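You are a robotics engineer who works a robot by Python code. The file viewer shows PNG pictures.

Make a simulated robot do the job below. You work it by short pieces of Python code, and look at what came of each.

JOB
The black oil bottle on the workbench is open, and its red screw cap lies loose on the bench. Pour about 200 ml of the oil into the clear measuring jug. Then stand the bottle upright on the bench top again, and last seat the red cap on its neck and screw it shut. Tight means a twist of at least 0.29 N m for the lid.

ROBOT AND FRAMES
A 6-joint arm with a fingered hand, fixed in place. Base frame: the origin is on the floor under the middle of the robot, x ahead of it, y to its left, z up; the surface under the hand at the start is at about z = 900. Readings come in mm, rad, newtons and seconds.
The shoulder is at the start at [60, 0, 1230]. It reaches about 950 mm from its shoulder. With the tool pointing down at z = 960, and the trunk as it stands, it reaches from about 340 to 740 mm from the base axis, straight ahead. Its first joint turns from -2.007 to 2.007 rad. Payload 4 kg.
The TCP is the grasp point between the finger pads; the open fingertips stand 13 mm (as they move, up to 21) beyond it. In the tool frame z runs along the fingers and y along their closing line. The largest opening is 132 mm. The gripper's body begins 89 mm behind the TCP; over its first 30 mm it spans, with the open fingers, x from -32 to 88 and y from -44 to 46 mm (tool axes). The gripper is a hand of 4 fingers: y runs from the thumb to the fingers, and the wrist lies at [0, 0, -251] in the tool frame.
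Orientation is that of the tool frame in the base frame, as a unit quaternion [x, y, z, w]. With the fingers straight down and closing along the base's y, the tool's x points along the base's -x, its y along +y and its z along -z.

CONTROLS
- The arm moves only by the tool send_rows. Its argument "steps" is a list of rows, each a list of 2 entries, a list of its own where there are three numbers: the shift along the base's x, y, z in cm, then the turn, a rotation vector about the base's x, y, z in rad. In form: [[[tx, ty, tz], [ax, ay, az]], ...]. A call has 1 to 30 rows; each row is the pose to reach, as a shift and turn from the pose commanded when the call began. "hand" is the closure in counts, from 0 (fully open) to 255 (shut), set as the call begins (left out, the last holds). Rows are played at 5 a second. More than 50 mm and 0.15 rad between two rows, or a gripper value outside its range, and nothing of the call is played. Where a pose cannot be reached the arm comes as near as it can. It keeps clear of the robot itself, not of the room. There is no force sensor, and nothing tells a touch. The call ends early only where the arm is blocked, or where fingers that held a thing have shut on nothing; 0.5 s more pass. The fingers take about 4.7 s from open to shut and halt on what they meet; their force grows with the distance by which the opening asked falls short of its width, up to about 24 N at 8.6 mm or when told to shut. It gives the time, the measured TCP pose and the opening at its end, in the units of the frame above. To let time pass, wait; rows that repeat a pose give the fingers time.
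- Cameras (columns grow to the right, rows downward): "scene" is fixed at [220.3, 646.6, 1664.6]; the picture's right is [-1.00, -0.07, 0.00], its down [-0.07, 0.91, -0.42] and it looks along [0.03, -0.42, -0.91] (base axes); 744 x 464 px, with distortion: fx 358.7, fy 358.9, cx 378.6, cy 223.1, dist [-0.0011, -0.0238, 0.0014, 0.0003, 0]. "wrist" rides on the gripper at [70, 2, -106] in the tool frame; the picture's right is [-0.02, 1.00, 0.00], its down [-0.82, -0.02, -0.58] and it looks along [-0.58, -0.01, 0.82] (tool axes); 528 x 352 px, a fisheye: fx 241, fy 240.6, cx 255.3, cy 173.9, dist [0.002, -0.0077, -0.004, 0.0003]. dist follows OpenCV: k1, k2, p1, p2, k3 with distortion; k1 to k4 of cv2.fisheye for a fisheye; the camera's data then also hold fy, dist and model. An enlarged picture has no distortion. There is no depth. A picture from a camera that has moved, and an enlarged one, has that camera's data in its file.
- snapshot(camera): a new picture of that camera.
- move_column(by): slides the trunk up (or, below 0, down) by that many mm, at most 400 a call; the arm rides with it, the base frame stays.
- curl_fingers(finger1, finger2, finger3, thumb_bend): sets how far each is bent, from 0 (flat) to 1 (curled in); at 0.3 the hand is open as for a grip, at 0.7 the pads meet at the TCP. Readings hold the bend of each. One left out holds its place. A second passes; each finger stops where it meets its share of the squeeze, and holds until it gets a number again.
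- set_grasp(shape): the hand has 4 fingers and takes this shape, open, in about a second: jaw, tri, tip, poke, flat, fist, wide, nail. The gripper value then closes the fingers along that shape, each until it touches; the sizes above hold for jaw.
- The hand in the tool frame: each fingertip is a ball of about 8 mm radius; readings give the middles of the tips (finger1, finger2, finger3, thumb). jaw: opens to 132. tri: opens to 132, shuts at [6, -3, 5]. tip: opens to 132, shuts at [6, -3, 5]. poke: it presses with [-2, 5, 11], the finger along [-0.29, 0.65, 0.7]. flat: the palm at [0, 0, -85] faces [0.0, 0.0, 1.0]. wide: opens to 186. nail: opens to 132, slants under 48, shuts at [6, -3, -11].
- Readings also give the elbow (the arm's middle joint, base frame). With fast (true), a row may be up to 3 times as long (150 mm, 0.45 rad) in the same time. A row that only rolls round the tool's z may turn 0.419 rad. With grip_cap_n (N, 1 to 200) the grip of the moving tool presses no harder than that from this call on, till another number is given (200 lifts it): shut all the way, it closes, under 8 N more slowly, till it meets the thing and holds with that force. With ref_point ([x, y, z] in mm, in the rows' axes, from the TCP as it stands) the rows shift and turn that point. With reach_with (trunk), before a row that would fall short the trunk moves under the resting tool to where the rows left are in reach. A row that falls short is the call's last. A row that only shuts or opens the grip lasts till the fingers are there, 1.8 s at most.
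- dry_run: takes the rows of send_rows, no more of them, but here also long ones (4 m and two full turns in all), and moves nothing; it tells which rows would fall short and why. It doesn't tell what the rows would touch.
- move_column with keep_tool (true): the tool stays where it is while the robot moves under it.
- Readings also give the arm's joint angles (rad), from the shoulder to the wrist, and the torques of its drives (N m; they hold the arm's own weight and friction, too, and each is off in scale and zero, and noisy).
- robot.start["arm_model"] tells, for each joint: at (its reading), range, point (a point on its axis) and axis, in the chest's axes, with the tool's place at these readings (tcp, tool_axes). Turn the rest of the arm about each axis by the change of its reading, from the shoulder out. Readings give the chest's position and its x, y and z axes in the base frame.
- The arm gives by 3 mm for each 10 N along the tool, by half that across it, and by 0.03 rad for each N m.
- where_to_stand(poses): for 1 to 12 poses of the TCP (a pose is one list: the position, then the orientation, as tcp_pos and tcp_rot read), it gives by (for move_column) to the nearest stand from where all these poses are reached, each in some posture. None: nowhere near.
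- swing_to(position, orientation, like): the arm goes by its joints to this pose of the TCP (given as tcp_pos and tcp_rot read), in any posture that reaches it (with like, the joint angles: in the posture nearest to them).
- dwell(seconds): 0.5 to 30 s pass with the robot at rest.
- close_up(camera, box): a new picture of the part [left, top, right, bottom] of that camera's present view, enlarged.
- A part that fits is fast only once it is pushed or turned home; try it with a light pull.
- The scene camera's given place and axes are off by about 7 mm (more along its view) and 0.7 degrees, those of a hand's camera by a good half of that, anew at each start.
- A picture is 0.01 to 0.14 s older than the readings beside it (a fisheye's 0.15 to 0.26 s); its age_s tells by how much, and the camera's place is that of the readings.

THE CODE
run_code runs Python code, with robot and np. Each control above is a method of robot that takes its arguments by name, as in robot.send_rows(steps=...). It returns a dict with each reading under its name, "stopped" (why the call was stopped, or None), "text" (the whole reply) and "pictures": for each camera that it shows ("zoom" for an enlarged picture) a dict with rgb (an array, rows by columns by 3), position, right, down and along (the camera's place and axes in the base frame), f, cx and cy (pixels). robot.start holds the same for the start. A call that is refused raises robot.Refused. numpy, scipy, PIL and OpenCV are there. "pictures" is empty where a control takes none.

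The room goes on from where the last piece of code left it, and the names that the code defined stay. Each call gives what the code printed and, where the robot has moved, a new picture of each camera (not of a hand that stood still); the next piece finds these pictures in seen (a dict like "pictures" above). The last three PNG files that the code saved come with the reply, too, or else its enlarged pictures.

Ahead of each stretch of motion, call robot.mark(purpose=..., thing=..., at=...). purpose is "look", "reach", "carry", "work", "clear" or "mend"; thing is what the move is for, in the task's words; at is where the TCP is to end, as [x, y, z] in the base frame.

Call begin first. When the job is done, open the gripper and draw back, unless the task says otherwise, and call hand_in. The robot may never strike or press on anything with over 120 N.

Request:
begin()

```text
The code runs in /workdir/runs/start0.
time: 0.0
tcp_pos: [46.4, 331.5, 1351.6]
tcp_rot: [0.001, 1.0, 0.0, 0.0]
opening: 132.0
shape: jaw
bend: [0.3, 0.3, 0.3, 0.3]
fingertips: [[18.0, 74.1, 5.0], [-18.0, 73.9, 5.1], [-17.6, -73.5, 4.3], [18.0, -74.4, 4.9]]
joint angles: [-1.613, -0.019, 0.0, 1.775, 0.0, 1.386, 0.042]
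joint torques: [-1.17, -5.91, 0.31, -5.93, 0.02, 0.06, 0.08]
elbow: [60.2, 26.6, 1622.2]
trunk travel left (down, up): [-937.0, 53.0]
chest position: [-0.5, 0.6, 1230.6]
chest axes: [[1.0, -0.0004, 0.0], [0.0004, 1.0, 0.0], [0.0, 0.0, 1.0]]
at 0 s; pictures: scene, wrist
```

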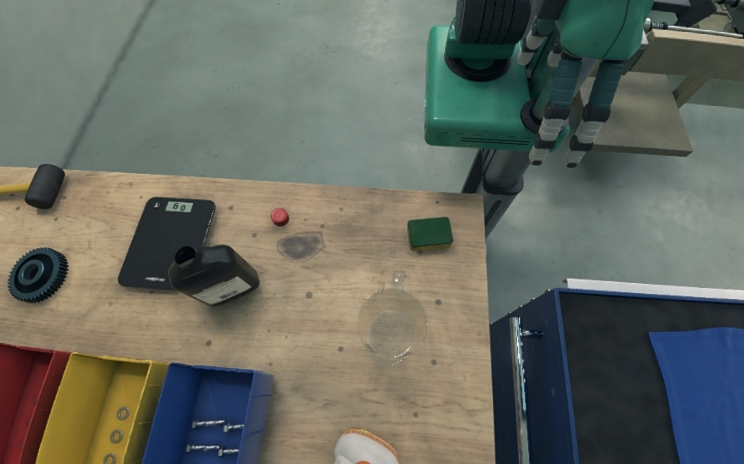

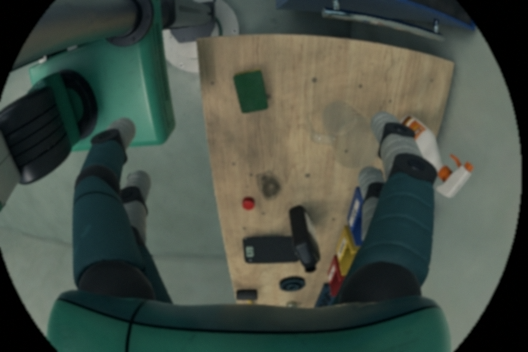

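```python
import json
print({k:(v if k not in('pictures','text') else None) for k,v in robot.start.items()})
for c,p in robot.start['pictures'].items():
    print(c,{k:v for k,v in p.items() if k!='rgb'})
from PIL import Image
r=robot.close_up(camera='scene',box=[150,190,330,320]); Image.fromarray(r['pictures']['zoom']['rgb']).save('a.png'); z1=r['pictures']['zoom']
print({k:v for k,v in z1.items() if k!='rgb'}, z1['rgb'].shape)
r=robot.close_up(camera='scene',box=[320,250,470,380]); Image.fromarray(r['pictures']['zoom']['rgb']).save('b.png'); z2=r['pictures']['zoom']
r=robot.close_up(camera='wrist',box=[220,80,400,290]); Image.fromarray(r['pictures']['zoom']['rgb']).save('c.png'); z3=r['pictures']['zoom']
print({k:v for k,v in z3.items() if k!='rgb'}, z3['rgb'].shape)
```

```text
{'stopped': None, 'text': None, 'time': 0.0, 'tcp_pos': [46.4, 331.5, 1351.6], 'tcp_rot': [0.001, 1.0, 0.0, 0.0], 'opening': 132.0, 'shape': 'jaw', 'bend': [0.3, 0.3, 0.3, 0.3], 'fingertips': [[18.0, 74.1, 5.0], [-18.0, 73.9, 5.1], [-17.6, -73.5, 4.3], [18.0, -74.4, 4.9]], 'joint angles': [-1.613, -0.019, 0.0, 1.775, 0.0, 1.386, 0.042], 'joint torques': [-1.17, -5.91, 0.31, -5.93, 0.02, 0.06, 0.08], 'elbow': [60.2, 26.6, 1622.2], 'trunk travel left (down, up)': [-937.0, 53.0], 'chest position': [-0.5, 0.6, 1230.6], 'chest axes': [[1.0, -0.0004, 0.0], [0.0004, 1.0, 0.0], [0.0, 0.0, 1.0]], 'pictures': None, 'arm_model': {'at': [-1.61234, -0.01937, 0.0, 1.77552, 0.0, 1.38527, 0.04206], 'range': [[-1.95477, 1.95477], [-0.31416, 2.70526], [0.0, 0.0], [0.03491, 2.56563], [-2.86234, 2.86234], [-2.00713, 2.00713], [-3.00197, 3.00197]], 'point': [[60.0, 0.0, -100.0], [60.0, 0.0, 0.0], [60.1, -2.3, 116.9], [58.8, 29.7, 390.5], [54.6, 130.9, 409.4], [46.2, 331.3, 371.8], [46.2, 331.3, 301.8]], 'axis': [[0.0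, 0.0, -1.0], [-0.9991, -0.0415, 0.0], [0.0, 0.0, 0.0], [-0.9991, -0.0415, 0.0], [-0.0408, 0.982, -0.1844], [-0.9991, -0.0415, 0.0], [0.0, 0.0001, -1.0]], 'slides': [False, False, False, False, False, False, False], 'tcp': [46.2, 331.3, 120.4], 'tool_axes': [[-1.0, 0.0005, 0.0], [0.0005, 1.0, 0.0001], [0.0, 0.0001, -1.0]]}}
scene {'position': array([ 220.3,  646.6, 1664.6]), 'right': array([-0.9974, -0.0719,  0.    ]), 'down': array([-0.0654,  0.9061, -0.4179]), 'along': array([ 0.0301, -0.4168, -0.9085]), 'f': 358.7, 'cx': 378.6, 'cy': 223.1, 'fy': 358.9, 'dist': array([-0.0011, -0.0238,  0.0014,  0.0003,  0.    ]), 'model': 'radial', 'age_s': 0.119}
wrist {'position': array([ -22.9,  332.7, 1458. ]), 'right': array([ 2.720e-02,  9.997e-01, -3.000e-04]), 'down': array([ 0.8161, -0.022 ,  0.5774]), 'along': array([ 0.5772, -0.0159, -0.8165]), 'f': 241.0, 'cx': 255.3, 'cy': 173.9, 'fy': 240.6, 'dist': array([ 0.002 , -0.0077, -0.004 ,  0.0003]), 'model': 'fisheye', 'age_s': 0.227}
{'position': array([ 220.3,  646.6, 1664.6]), 'right': array([-0.9974, -0.0719,  0.    ]), 'down': array([-0.0654,  0.9061, -0.4179]), 'along': array([ 0.0301, -0.4168, -0.9085]), 'f': 1267.4, 'cx': 863.8, 'cy': 118.3, 'age_s': 0.119} (462, 744, 3)
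{'position': array([ -22.9,  332.7, 1458. ]), 'right': array([ 2.720e-02,  9.997e-01, -3.000e-04]), 'down': array([ 0.8161, -0.022 ,  0.5774]), 'along': array([ 0.5772, -0.0159, -0.8165]), 'f': 486.4, 'cx': 118.2, 'cy': 231.1, 'age_s': 0.227} (528, 528, 3)
at 0 s; pictures: a.png, b.png, c.png
```

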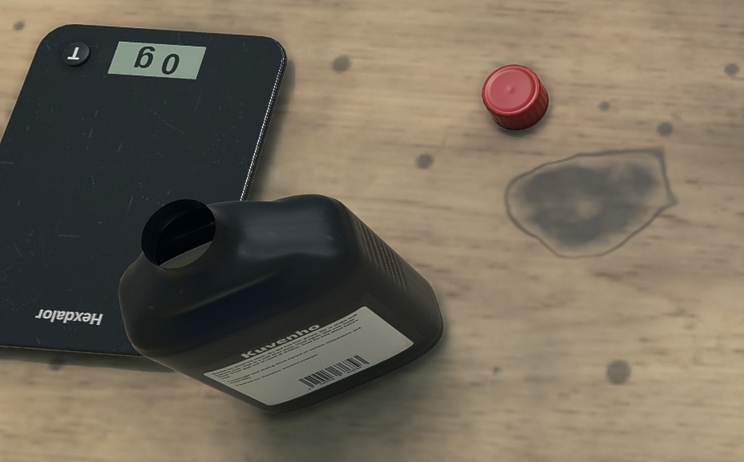

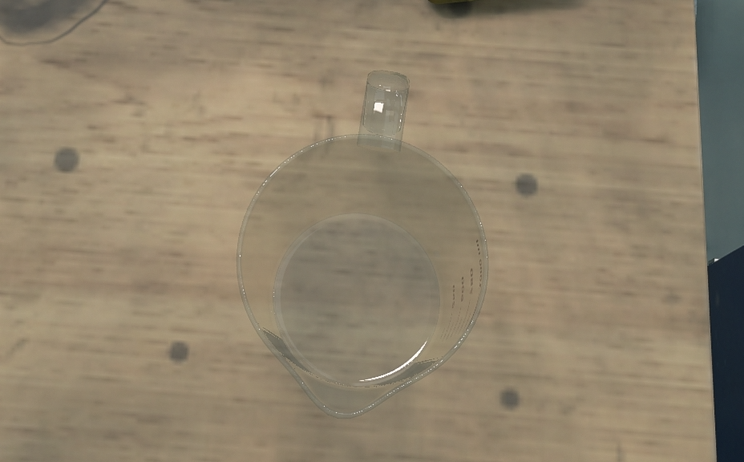

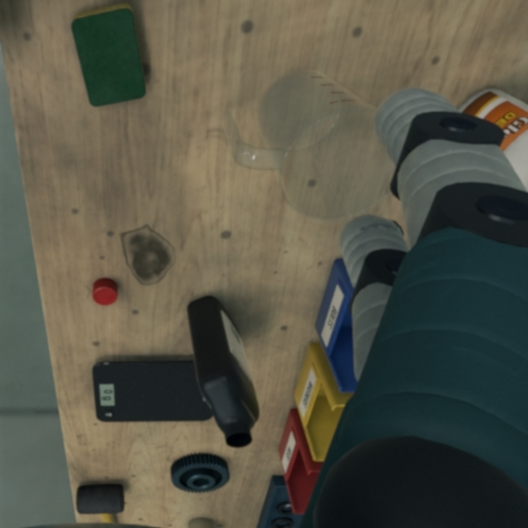

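```python
import cv2
from scipy.spatial.transform import Rotation as Rot
def ray(p,u,v):
    if p.get('model')=='fisheye':
        K=np.array([[p['f'],0,p['cx']],[0,p['fy'],p['cy']],[0,0,1]])
        x,y=cv2.fisheye.undistortPoints(np.array([[[u,v]]],float),K,np.array(p['dist']))[0,0]
    elif p.get('model')=='radial':
        K=np.array([[p['f'],0,p['cx']],[0,p['fy'],p['cy']],[0,0,1]])
        x,y=cv2.undistortPoints(np.array([[[u,v]]],float),K,np.array(p['dist']))[0,0]
    else:
        x=(u-p['cx'])/p['f']; y=(v-p['cy'])/p['f']
    d=p['along']+x*p['right']+y*p['down']
    return np.array(p['position'],float),d/np.linalg.norm(d)
def atz(p,u,v,z):
    o,d=ray(p,u,v); return o+d*(z-o[2])/d[2]
def proj(p,P):
    P=np.atleast_2d(np.array(P,float))-p['position']
    c=np.stack([P@p['right'],P@p['down'],P@p['along']],1)
    if p.get('model')=='fisheye':
        K=np.array([[p['f'],0,p['cx']],[0,p['fy'],p['cy']],[0,0,1]])
        return cv2.fisheye.projectPoints(c[None],np.zeros(3),np.zeros(3),K,np.array(p['dist']))[0][0]
    if p.get('model')=='radial':
        K=np.array([[p['f'],0,p['cx']],[0,p['fy'],p['cy']],[0,0,1]])
        return cv2.projectPoints(c,np.zeros(3),np.zeros(3),K,np.array(p['dist']))[0][:,0]
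    return np.stack([p['cx']+p['f']*c[:,0]/c[:,2],p['cy']+p['f']*c[:,1]/c[:,2]],1)
def tri(*obs):
    A=np.zeros((3,3));b=np.zeros(3);rs=[]
    for p,u,v in obs:
        o,d=ray(p,u,v);M=np.eye(3)-np.outer(d,d);A+=M;b+=M@o;rs.append((o,M))
    X=np.linalg.solve(A,b)
    return X.round(1),[round(float(np.linalg.norm(M@(X-o))),1) for o,M in rs]
def zoom(cam,box,name=None,s=1):
    z=robot.close_up(camera=cam,box=[int(b) for b in box])['pictures']['zoom']
    if name:
        im=Image.fromarray(z['rgb'])
        if s!=1: im=im.resize((int(im.width*s),int(im.height*s)),Image.LANCZOS)
        im.save(name)
    return z
def gam(rgb,g=0.5): return (255*(rgb/255.)**g).astype(np.uint8)
def save(rgb,name,s=1):
    im=Image.fromarray(rgb)
    if s!=1: im=im.resize((int(im.width*s),int(im.height*s)),Image.LANCZOS)
    im.save(name)
zb=zoom('scene',[152,234,276,311]); save(gam(zb['rgb']),'a.png',2)
zj=zoom('scene',[331,286,455,363]); save(zj['rgb'],'b.png',2)
zw=zoom('wrist',[262,195,350,283]); save(gam(zw['rgb']),'c.png',2)
print(tri((z1,511,89),(z3,104,295)))
print(tri((z1,178,234),(z3,239,440)))
print(tri((z1,424,160),(z3,146,314)))
print(tri((z2,66,159),(z3,226,234)))
print(tri((z2,526,185),(z3,247,27)))
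print(tri((z2,510,398),(z3,357,31)))
print(tri((z2,178,351),(z3,311,183)))
```

```text
(array([478.6, 297.7, 914.4]), [0.3, 0.3])
(array([ 554. ,  471.3, 1106. ]), [1.2, 1.2])
(array([519.4, 358. , 919.8]), [4.2, 4.2])
(array([383.5, 474.7, 896.2]), [0.0, 0.0])
(array([105.1, 470. , 895.9]), [0.5, 0.5])
(array([113.2, 591.1, 895. ]), [0.1, 0.1])
(array([303.2, 579.3, 895.6]), [0.5, 0.5])
at 0 s; pictures: a.png, b.png, c.png
```

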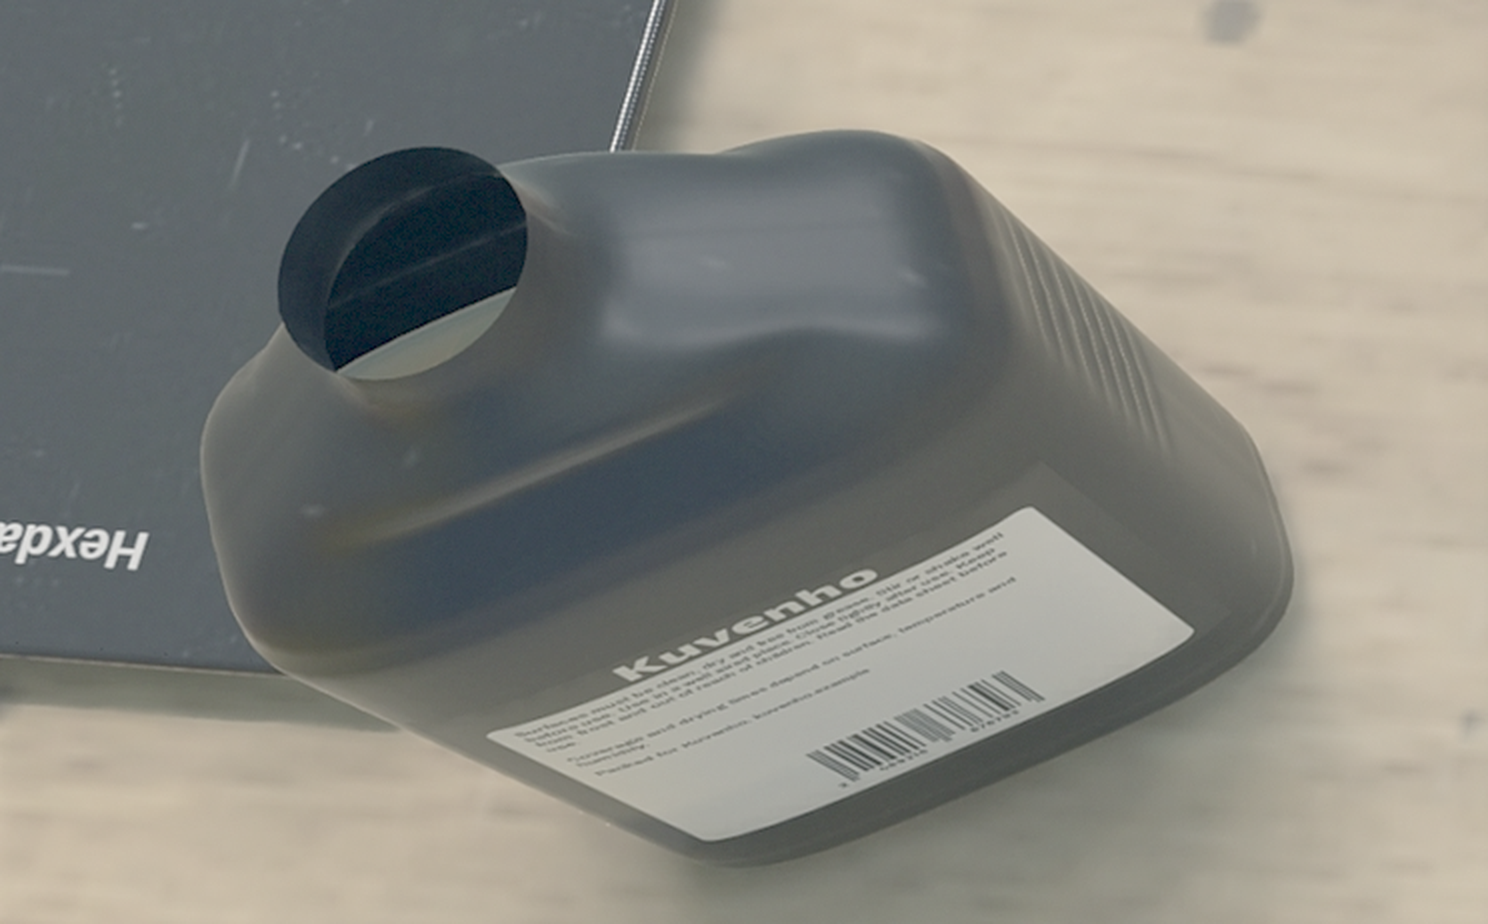

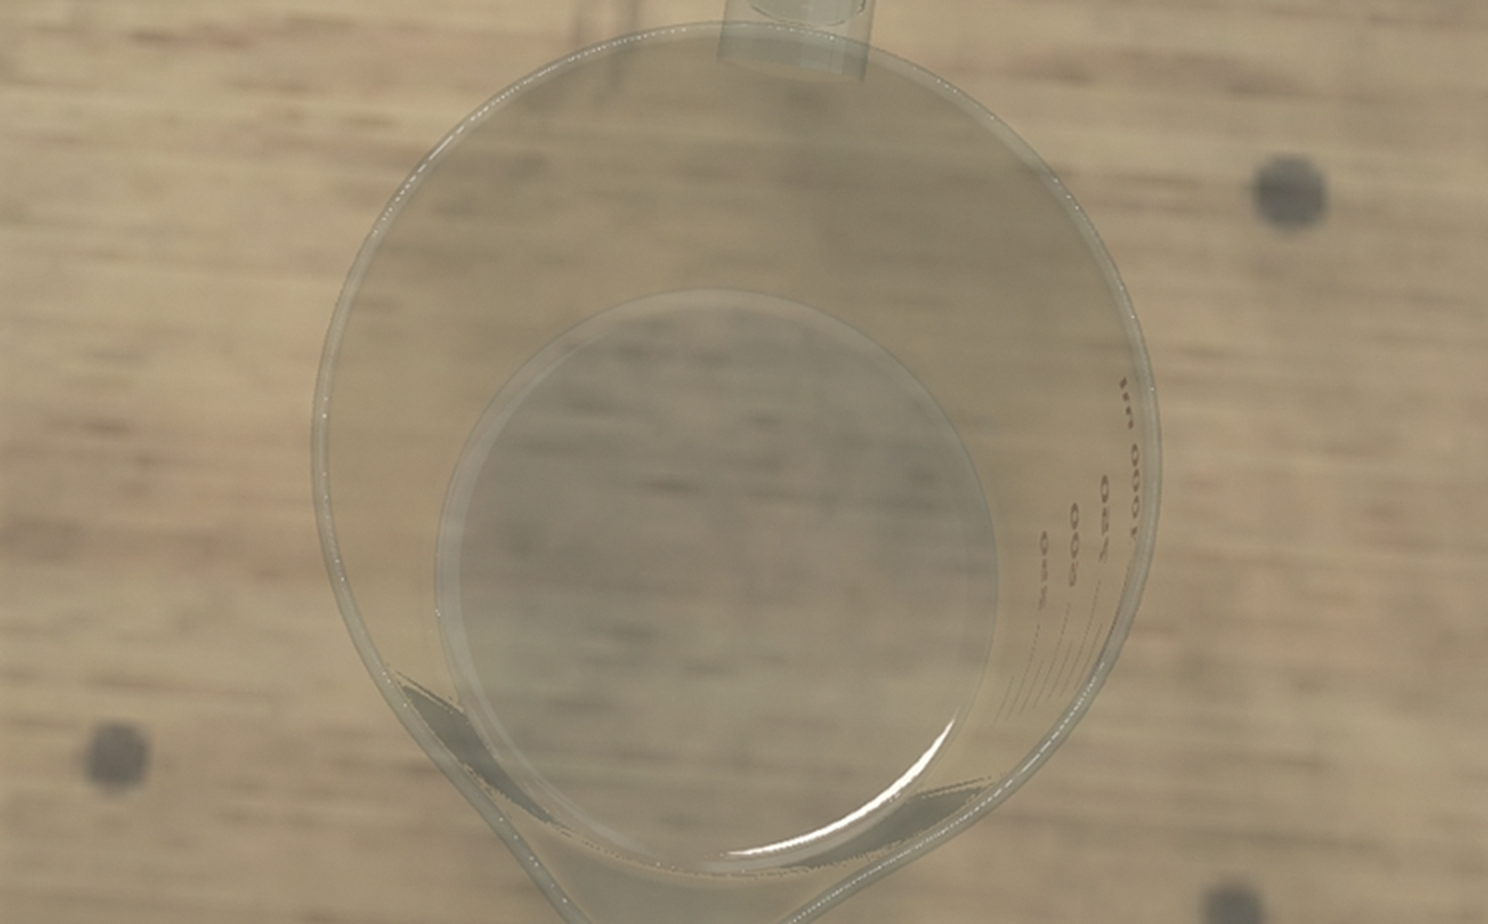

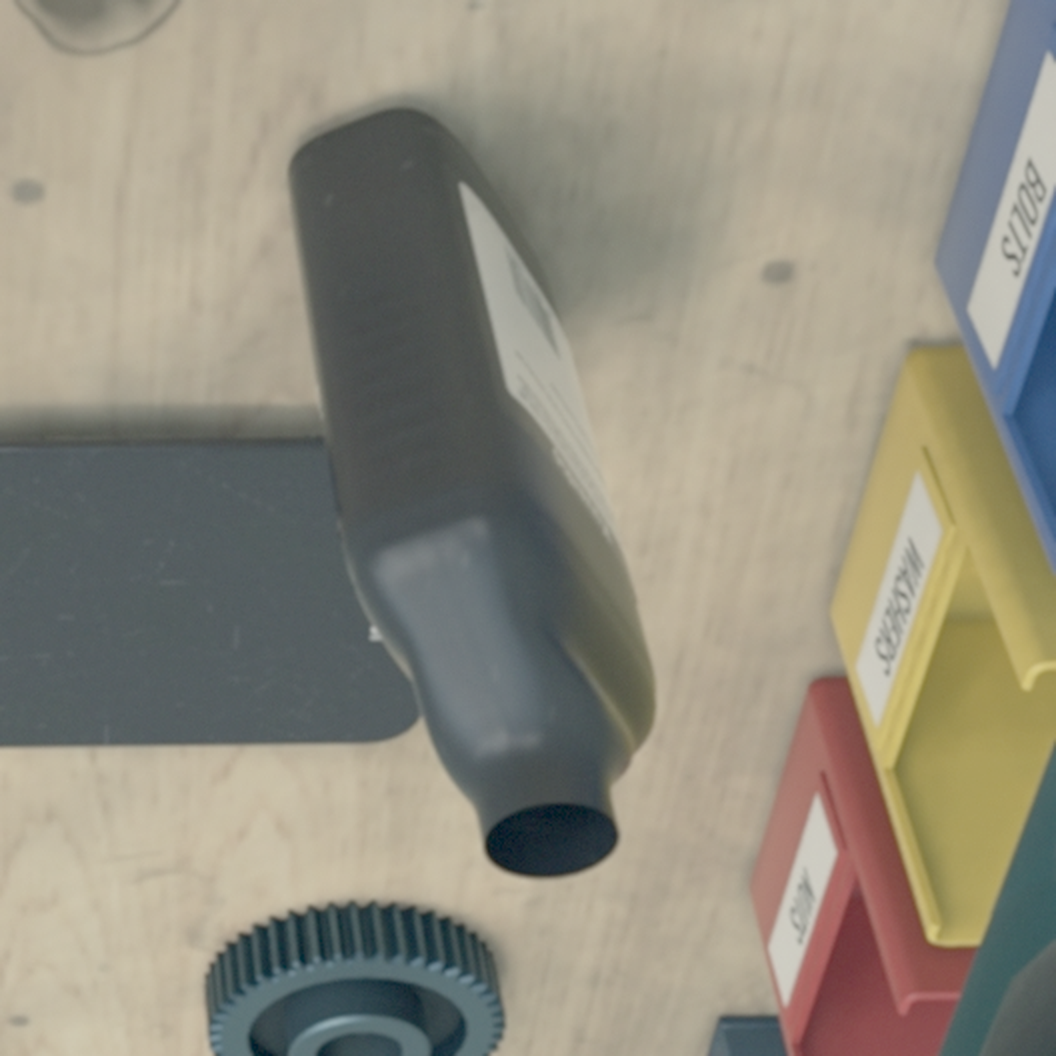

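```python
h=lambda u,v:((u+.5)/2-.5,(v+.5)/2-.5)
print('label bottom rear',tri((zb,*h(1196,632)),(zw,*h(459,181))))
print('label top rear',tri((zb,*h(1031,505)),(zw,*h(508,392))))
print('label top front',tri((zb,*h(484,734)),(zw,*h(612,540))))
print('mouth',tri((zb,*h(402,263)),(zw,*h(552,840))))
for u,v in [(278,285),(420,146),(528,240),(380,380),(335,372),(500,170),(320,190),(490,330)]:
    print(atz(zb,*h(u,v),1106).round(1))
print('neck w',atz(zw,*h(485,845),1106),atz(zw,*h(619,835),1106))
print('base')
for u,v in [(700,862),(760,866),(850,845),(1000,780),(1200,685),(1270,630),(1294,570)]:
    print(atz(zb,*h(u,v),899).round(1))
for u,v in [(290,170),(300,148),(350,120),(400,108),(430,115),(470,165),(550,285)]:
    print(atz(zw,*h(u,v),899).round(1))
zj2=zoom('wrist',[305,90,393,178]); save(zj2['rgb'],'a.png',2)
zc=zoom('scene',[218,178,342,255]); save(zc['rgb'],'b.png',2)
zc2=zoom('wrist',[205,160,293,248]); save(zc2['rgb'],'c.png',2)
```

```text
label bottom rear (array([500.2, 473. , 927.8]), [1.0, 1.0])
label top rear (array([ 500.9,  473. , 1007.5]), [1.4, 1.4])
label top front (array([583.1, 513.8, 994.6]), [0.1, 0.1])
mouth (array([ 554. ,  471.1, 1106. ]), [1.3, 1.3])
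[ 569.2  476.6 1106. ]
[ 555.7  455.  1106. ]
[ 536.6  467.7 1106. ]
[ 551.  489. 1106.]
[ 557.5  488.4 1106. ]
[ 543.5  457.8 1106. ]
[ 567.7  462.5 1106. ]
[ 538.1  480.9 1106. ]
neck w [ 557.54501492  453.83772664 1106.        ] [ 554.00105248  487.05133919 1106.        ]
base
[589.6 514.8 899. ]
[578.7 514.7 899. ]
[563.6 509.8 899. ]
[539.6 496.4 899. ]
[507.5 476.7 899. ]
[496.9 465.8 899. ]
[494.9 454.4 899. ]
[523.4 426.7 899. ]
[514.1 429.3 899. ]
[502.6 444.  899. ]
[498. 459. 899.]
[501.2 468.5 899. ]
[522.8 482.8 899. ]
[577.3 514.  899. ]
at 0 s; pictures: a.png, b.png, c.png
```

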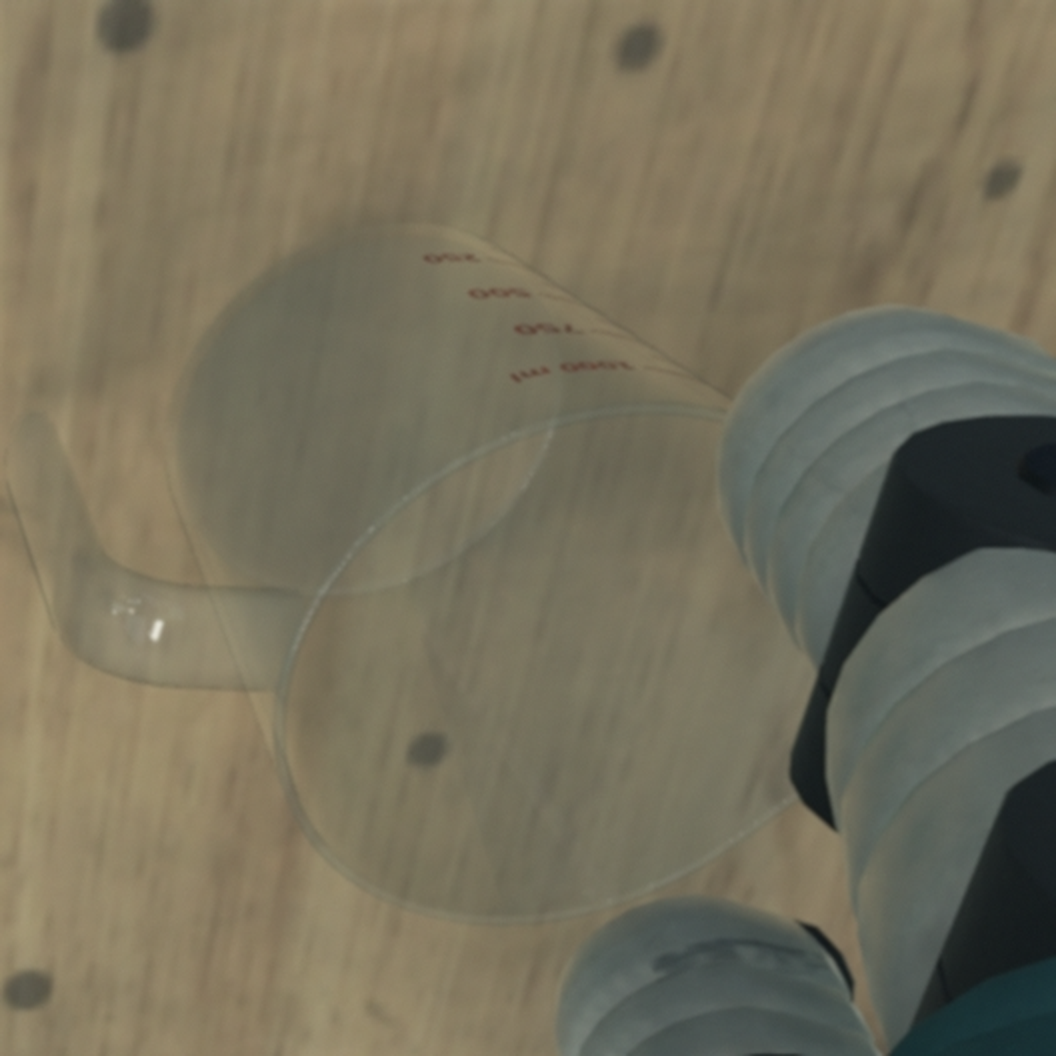

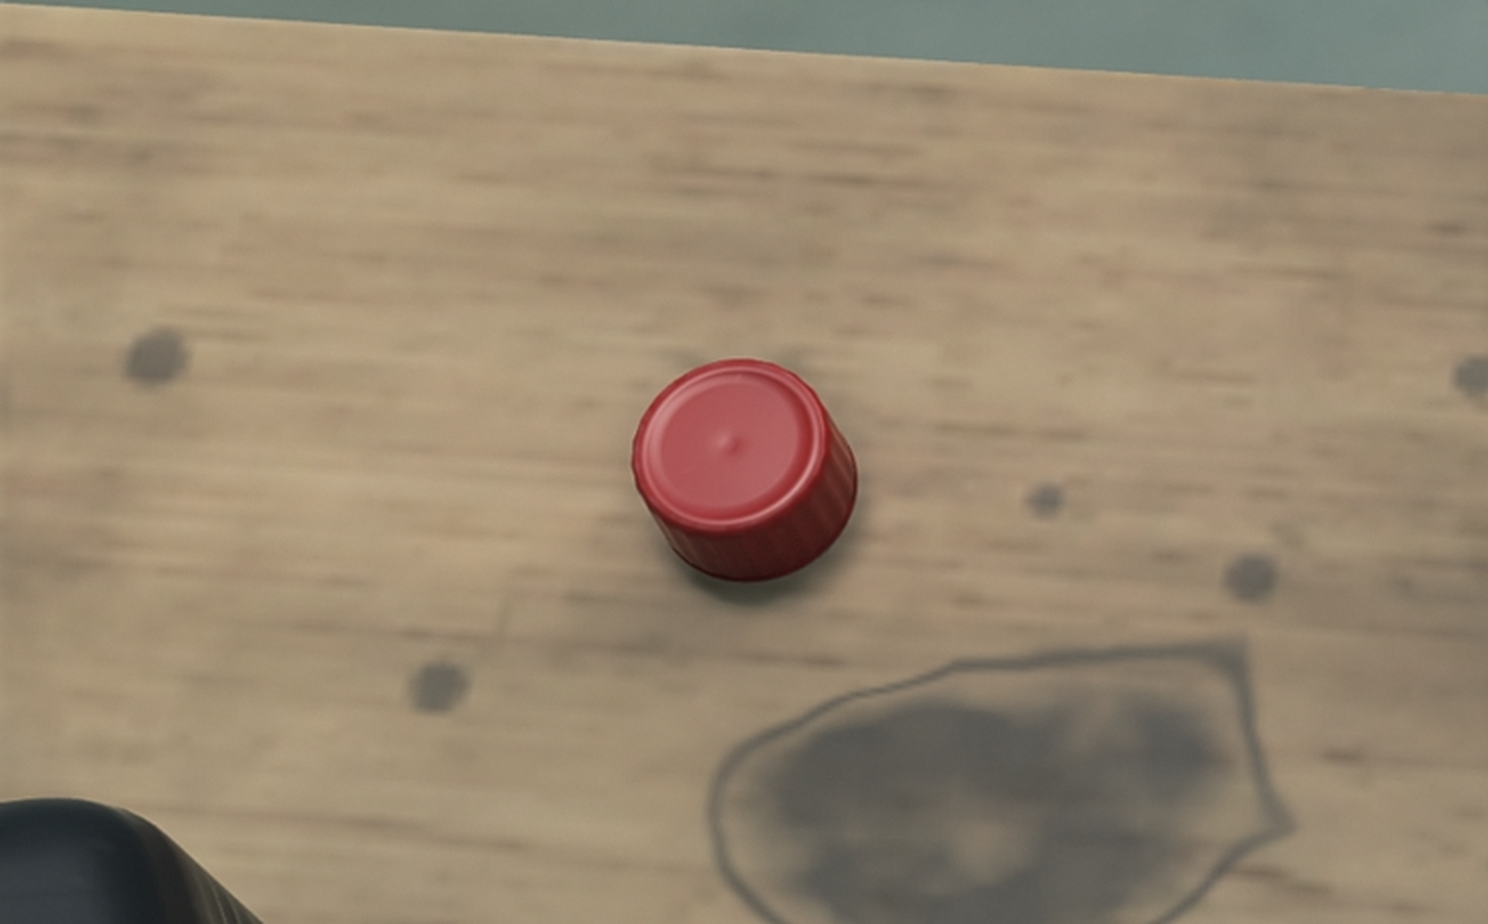

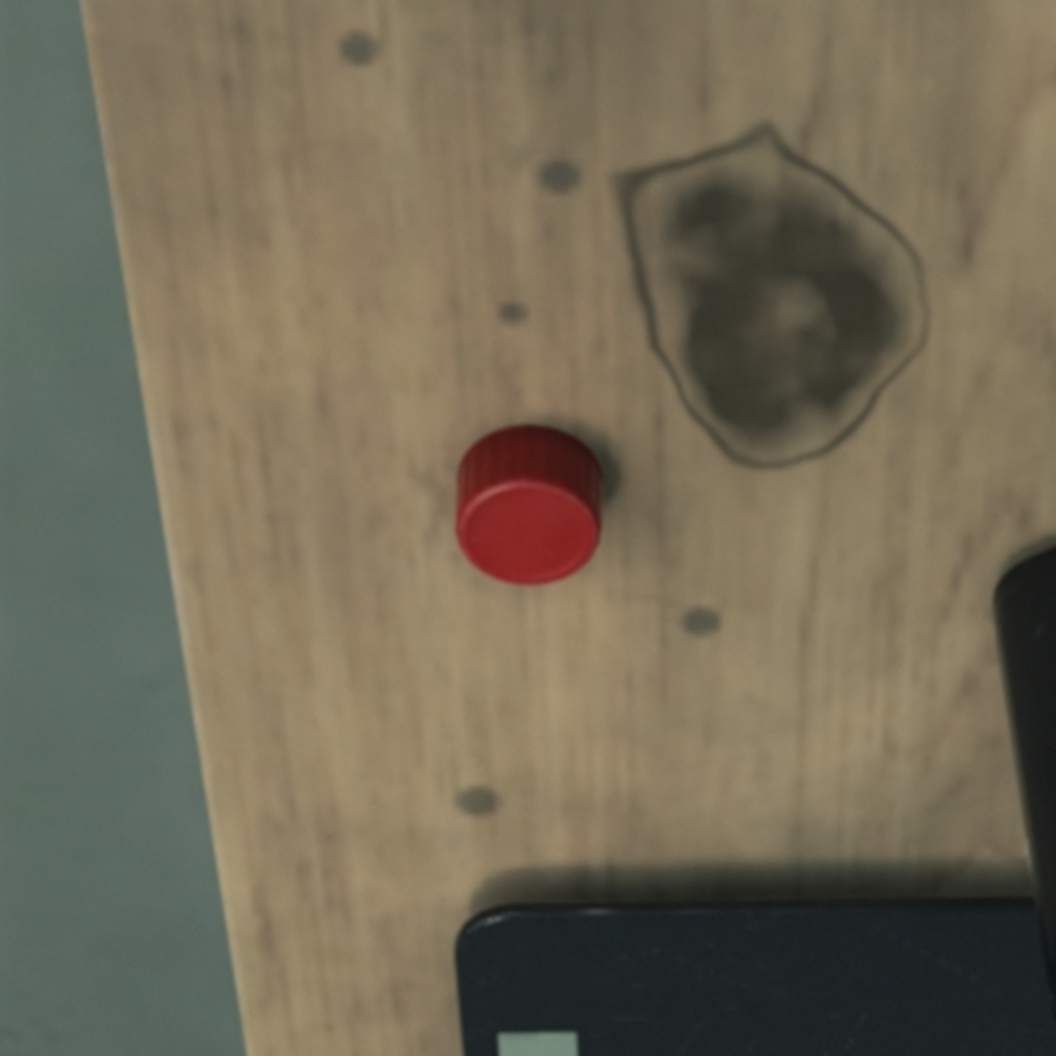

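```python
from scipy.optimize import least_squares
def fitcirc(obs,x0,z=None):
    def res(x):
        zz=x[3] if z is None else z
        return [np.linalg.norm(atz(p,*h(u,v),zz)[:2]-x[:2])-x[2] for p,pts in obs for u,v in pts]
    r=least_squares(res,x0 if z is None else x0[:3]); return r.x.round(1),np.abs(r.fun).max().round(2)
print('rim',fitcirc([(zj,[(311,450),(745,19),(1162,470),(430,150),(1060,180),(350,610),(1120,640)]),(zj2,[(274,720),(500,926),(660,402),(400,493),(320,852),(700,870)])],[190,530,60,1040]))
print('base',fitcirc([(zj,[(436,580),(710,288),(998,590),(720,876),(510,385),(910,375)]),(zj2,[(175,430),(390,222),(340,597),(545,460),(470,548),(250,280)])],[190,530,50,900]))
print('250',tri((zj,*h(1043,540)),(zj2,*h(432,259))))
print('500',tri((zj,*h(1074,514)),(zj2,*h(477,294))))
print('750',tri((zj,*h(1105,488)),(zj2,*h(523,329))))
print('1000',tri((zj,*h(1135,455)),(zj2,*h(568,368))))
print('cap top',tri((zc,*h(728,443)),(zc2,*h(528,531))))
print('cap top c',fitcirc([(zc,[(631,460),(740,358),(830,440),(720,533)]),(zc2,[(456,528),(601,528),(528,584),(528,477)])],[480,300,20,920]))
print('cap bottom c',fitcirc([(zc,[(857,485),(750,581),(825,550),(690,563)]),(zc2,[(528,424),(470,452),(590,452)])],[480,300,20,900]))
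spots=[]
for a,b in [((157,357),(477,801)),((438,686),(701,621)),((1045,499),(512,312)),((1251,577),(559,176)),((1476,376),(357,48))]:
    t=tri((zc,*h(*a)),(zc2,*h(*b)));print(t); spots.append([(zc,*h(*a)),(zc2,*h(*b))])
for a,b in [((1290,193),(125,24)),((117,757),(427,749)),((1232,915),(638,46))]:
    t=tri((zj,*h(*a)),(zj2,*h(*b)));print(t); spots.append([(zj,*h(*a)),(zj2,*h(*b))])
S0=robot.start['pictures']['scene'];W0=robot.start['pictures']['wrist']
for n,(u,v,z) in dict(scale1=(215,200,915),scale2=(148,197,915),scale3=(118,285,915),bench_c=(484,194,897),bench_l=(0,167,897),bench_f=(495,463,897),blue1=(273,375,975),blue2=(170,363,975),yel=(72,353,975),sp1=(407,220,925),sp2=(452,243,925),spray=(365,445,1000),handle=(399,272,1030)).items():
    print(n,atz(S0,u,v,z).round())
zs=zoom('wrist',[330,60,500,230],'a.png',2)
zs2=zoom('scene',[100,300,420,464],'b.png',2)
zs3=zoom('scene',[400,0,700,200],'c.png',2)
```

```text
rim (array([ 204.4,  543.1,   60.3, 1040.2]), np.float64(1.15))
base (array([202.8, 543.8,  49.4, 898.2]), np.float64(2.15))
250 (array([150.6, 538.5, 932.4]), [0.2, 0.2])
500 (array([148.8, 538.5, 962.2]), [0.3, 0.3])
750 (array([147. , 538.4, 989.6]), [0.4, 0.4])
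1000 (array([ 145.6,  537.7, 1016.2]), [0.4, 0.4])
cap top (array([478.6, 298.7, 916.4]), [0.3, 0.3])
cap top c (array([477.9, 299.1,  19.1, 917.1]), np.float64(0.76))
cap bottom c (array([477.5, 299.5,  19.8, 897.8]), np.float64(1.47))
(array([603.9, 278.1, 896.8]), [1.0, 1.0])
(array([532. , 345. , 896.6]), [0.8, 0.8])
(array([420.8, 296.7, 895.8]), [0.5, 0.5])
(array([377.8, 310.5, 895.9]), [0.5, 0.5])
(array([338.9, 263. , 895.2]), [0.5, 0.5])
(array([104.9, 469.7, 895.7]), [0.5, 0.5])
(array([302.7, 579.8, 896.3]), [0.4, 0.4])
(array([113.8, 591.4, 895. ]), [0.0, 0.0])
scale1 [637. 270. 915.]
scale2 [801. 273. 915.]
scale3 [793. 488. 915.]
bench_c [ -6. 198. 897.]
bench_l [1259.  202.  897.]
bench_f [  1. 755. 897.]
blue1 [409. 639. 975.]
blue2 [599. 634. 975.]
yel [789. 633. 975.]
sp1 [181. 295. 925.]
sp2 [ 79. 344. 925.]
spray [ 236.  730. 1000.]
handle [ 197.  451. 1030.]
at 0 s; pictures: a.png, b.png, c.png
```

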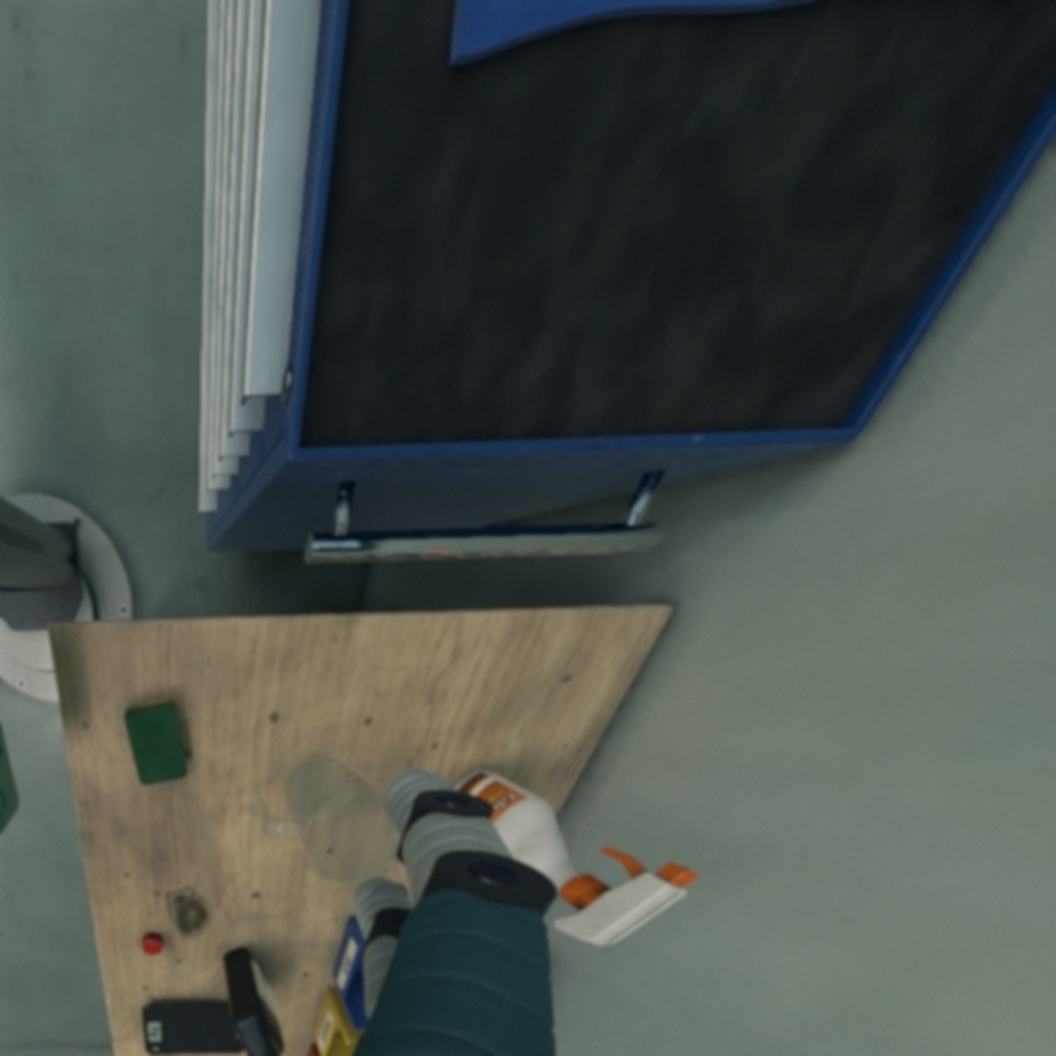

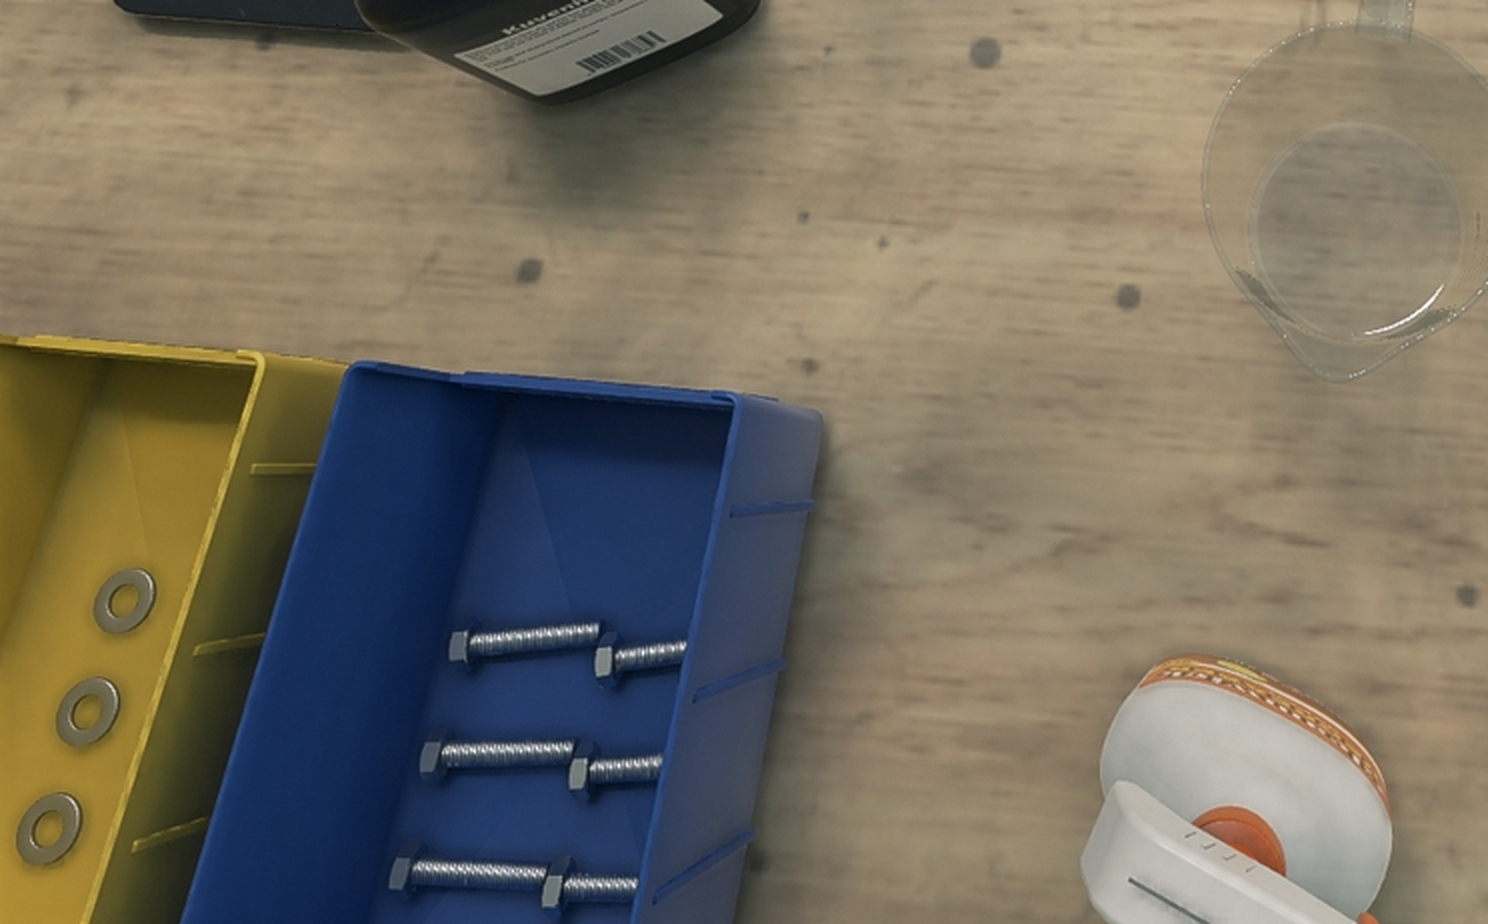

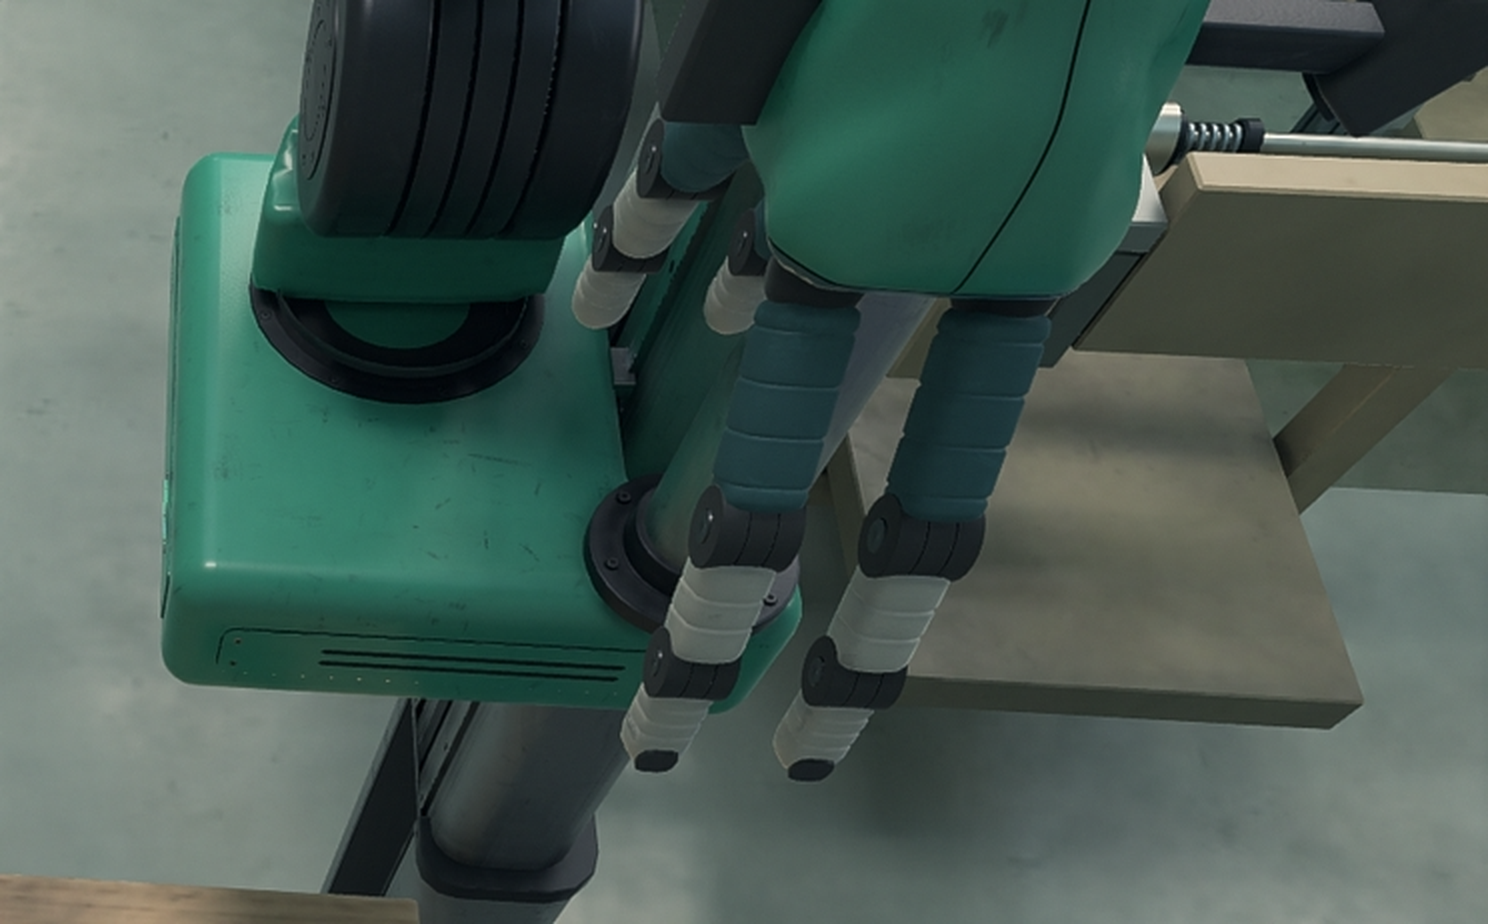

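```python
A=atz(zb,*h(1031,505),1007.5);B=atz(zb,*h(484,734),1007.5);print(A,B,np.degrees(np.arctan2(*(B-A)[[1,0]])),(A+B)/2)
A2=atz(zb,*h(1196,632),927.8);B2=atz(zb,*h(704,841),927.8);print(A2,B2,np.degrees(np.arctan2(*(B2-A2)[[1,0]])),(A2+B2)/2)
psi0=np.radians(29.5);d=np.array([np.cos(psi0),np.sin(psi0),0]);n=np.array([-d[1],d[0],0]);C=np.array([554,471.1,896.5])
print('label mid rel',((A+B)/2-C)@d,((A+B)/2-C)@n)
for u,v in [(338,372),(430,320),(514,288),(335,305),(522,228)]:
    o,r_=ray(zb,*h(u,v)); t=(-28-(o-C)@n)/(r_@n); X=o+t*r_; print('far wall',((X-C)@d).round(1),(X[2]-C[2]).round(1))
prof=[(0,54,25,5),(6,58,29,5),(60,58,29,5),(110,58,29,5),(150,58,29,5),(160,55,28,4.5),(172,42,25,3.5),(184,24,20,2.3),(193,17,17,2),(209.5,17,17,2)]
def bpts(C,d,n,up=np.array([0,0,1.])):
    out=[]
    t=np.linspace(0,2*np.pi,121)
    for hh,a,b,e in prof:
        x=a*np.sign(np.cos(t))*abs(np.cos(t))**(2/e);y=b*np.sign(np.sin(t))*abs(np.sin(t))**(2/e)
        out.append(C+np.outer(x,d)+np.outer(y,n)+hh*up)
    return out
def draw(p,curves,name,s=2,g=0.6,col=(255,255,0)):
    im=np.array(Image.fromarray(gam(p['rgb'],g)).resize((p['rgb'].shape[1]*s,p['rgb'].shape[0]*s),Image.LANCZOS))
    for c in curves:
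        q=(proj(p,c)+.5)*s-.5
        if len(q)==1: cv2.drawMarker(im,tuple(int(v) for v in q[0].round()),(0,255,255),cv2.MARKER_CROSS,14,1)
        else: cv2.polylines(im,[(q*16).round().astype(np.int32)],False,col,1,cv2.LINE_AA,4)
    Image.fromarray(im).save(name)
draw(zb,bpts(C,d,n),'a.png');draw(zw,bpts(C,d,n),'b.png')
R0=Rot.from_quat(robot.start['tcp_rot']);T0=np.array(robot.start['tcp_pos'])
draw(zs3,[[T0+R0.apply(f)] for f in robot.start['fingertips']],'c.png')
```

```text
[ 499.91826354  474.16141996 1007.5       ] [ 576.01129463  516.4020021  1007.5       ] 29.035426462798256 [ 537.96477908  495.28171103 1007.5       ]
[499.44315603 473.85608692 927.8       ] [575.95958252 516.12069431 927.8       ] 28.914501102785287 [537.70136928 494.98839061 927.8       ]
label mid rel -2.048701626572885 28.942810502769554
far wall 40.6 133.2
far wall 24.2 137.5
far wall 11.4 136.8
far wall 31.0 153.2
far wall 2.3 153.5
at 0 s; pictures: a.png, b.png, c.png
```

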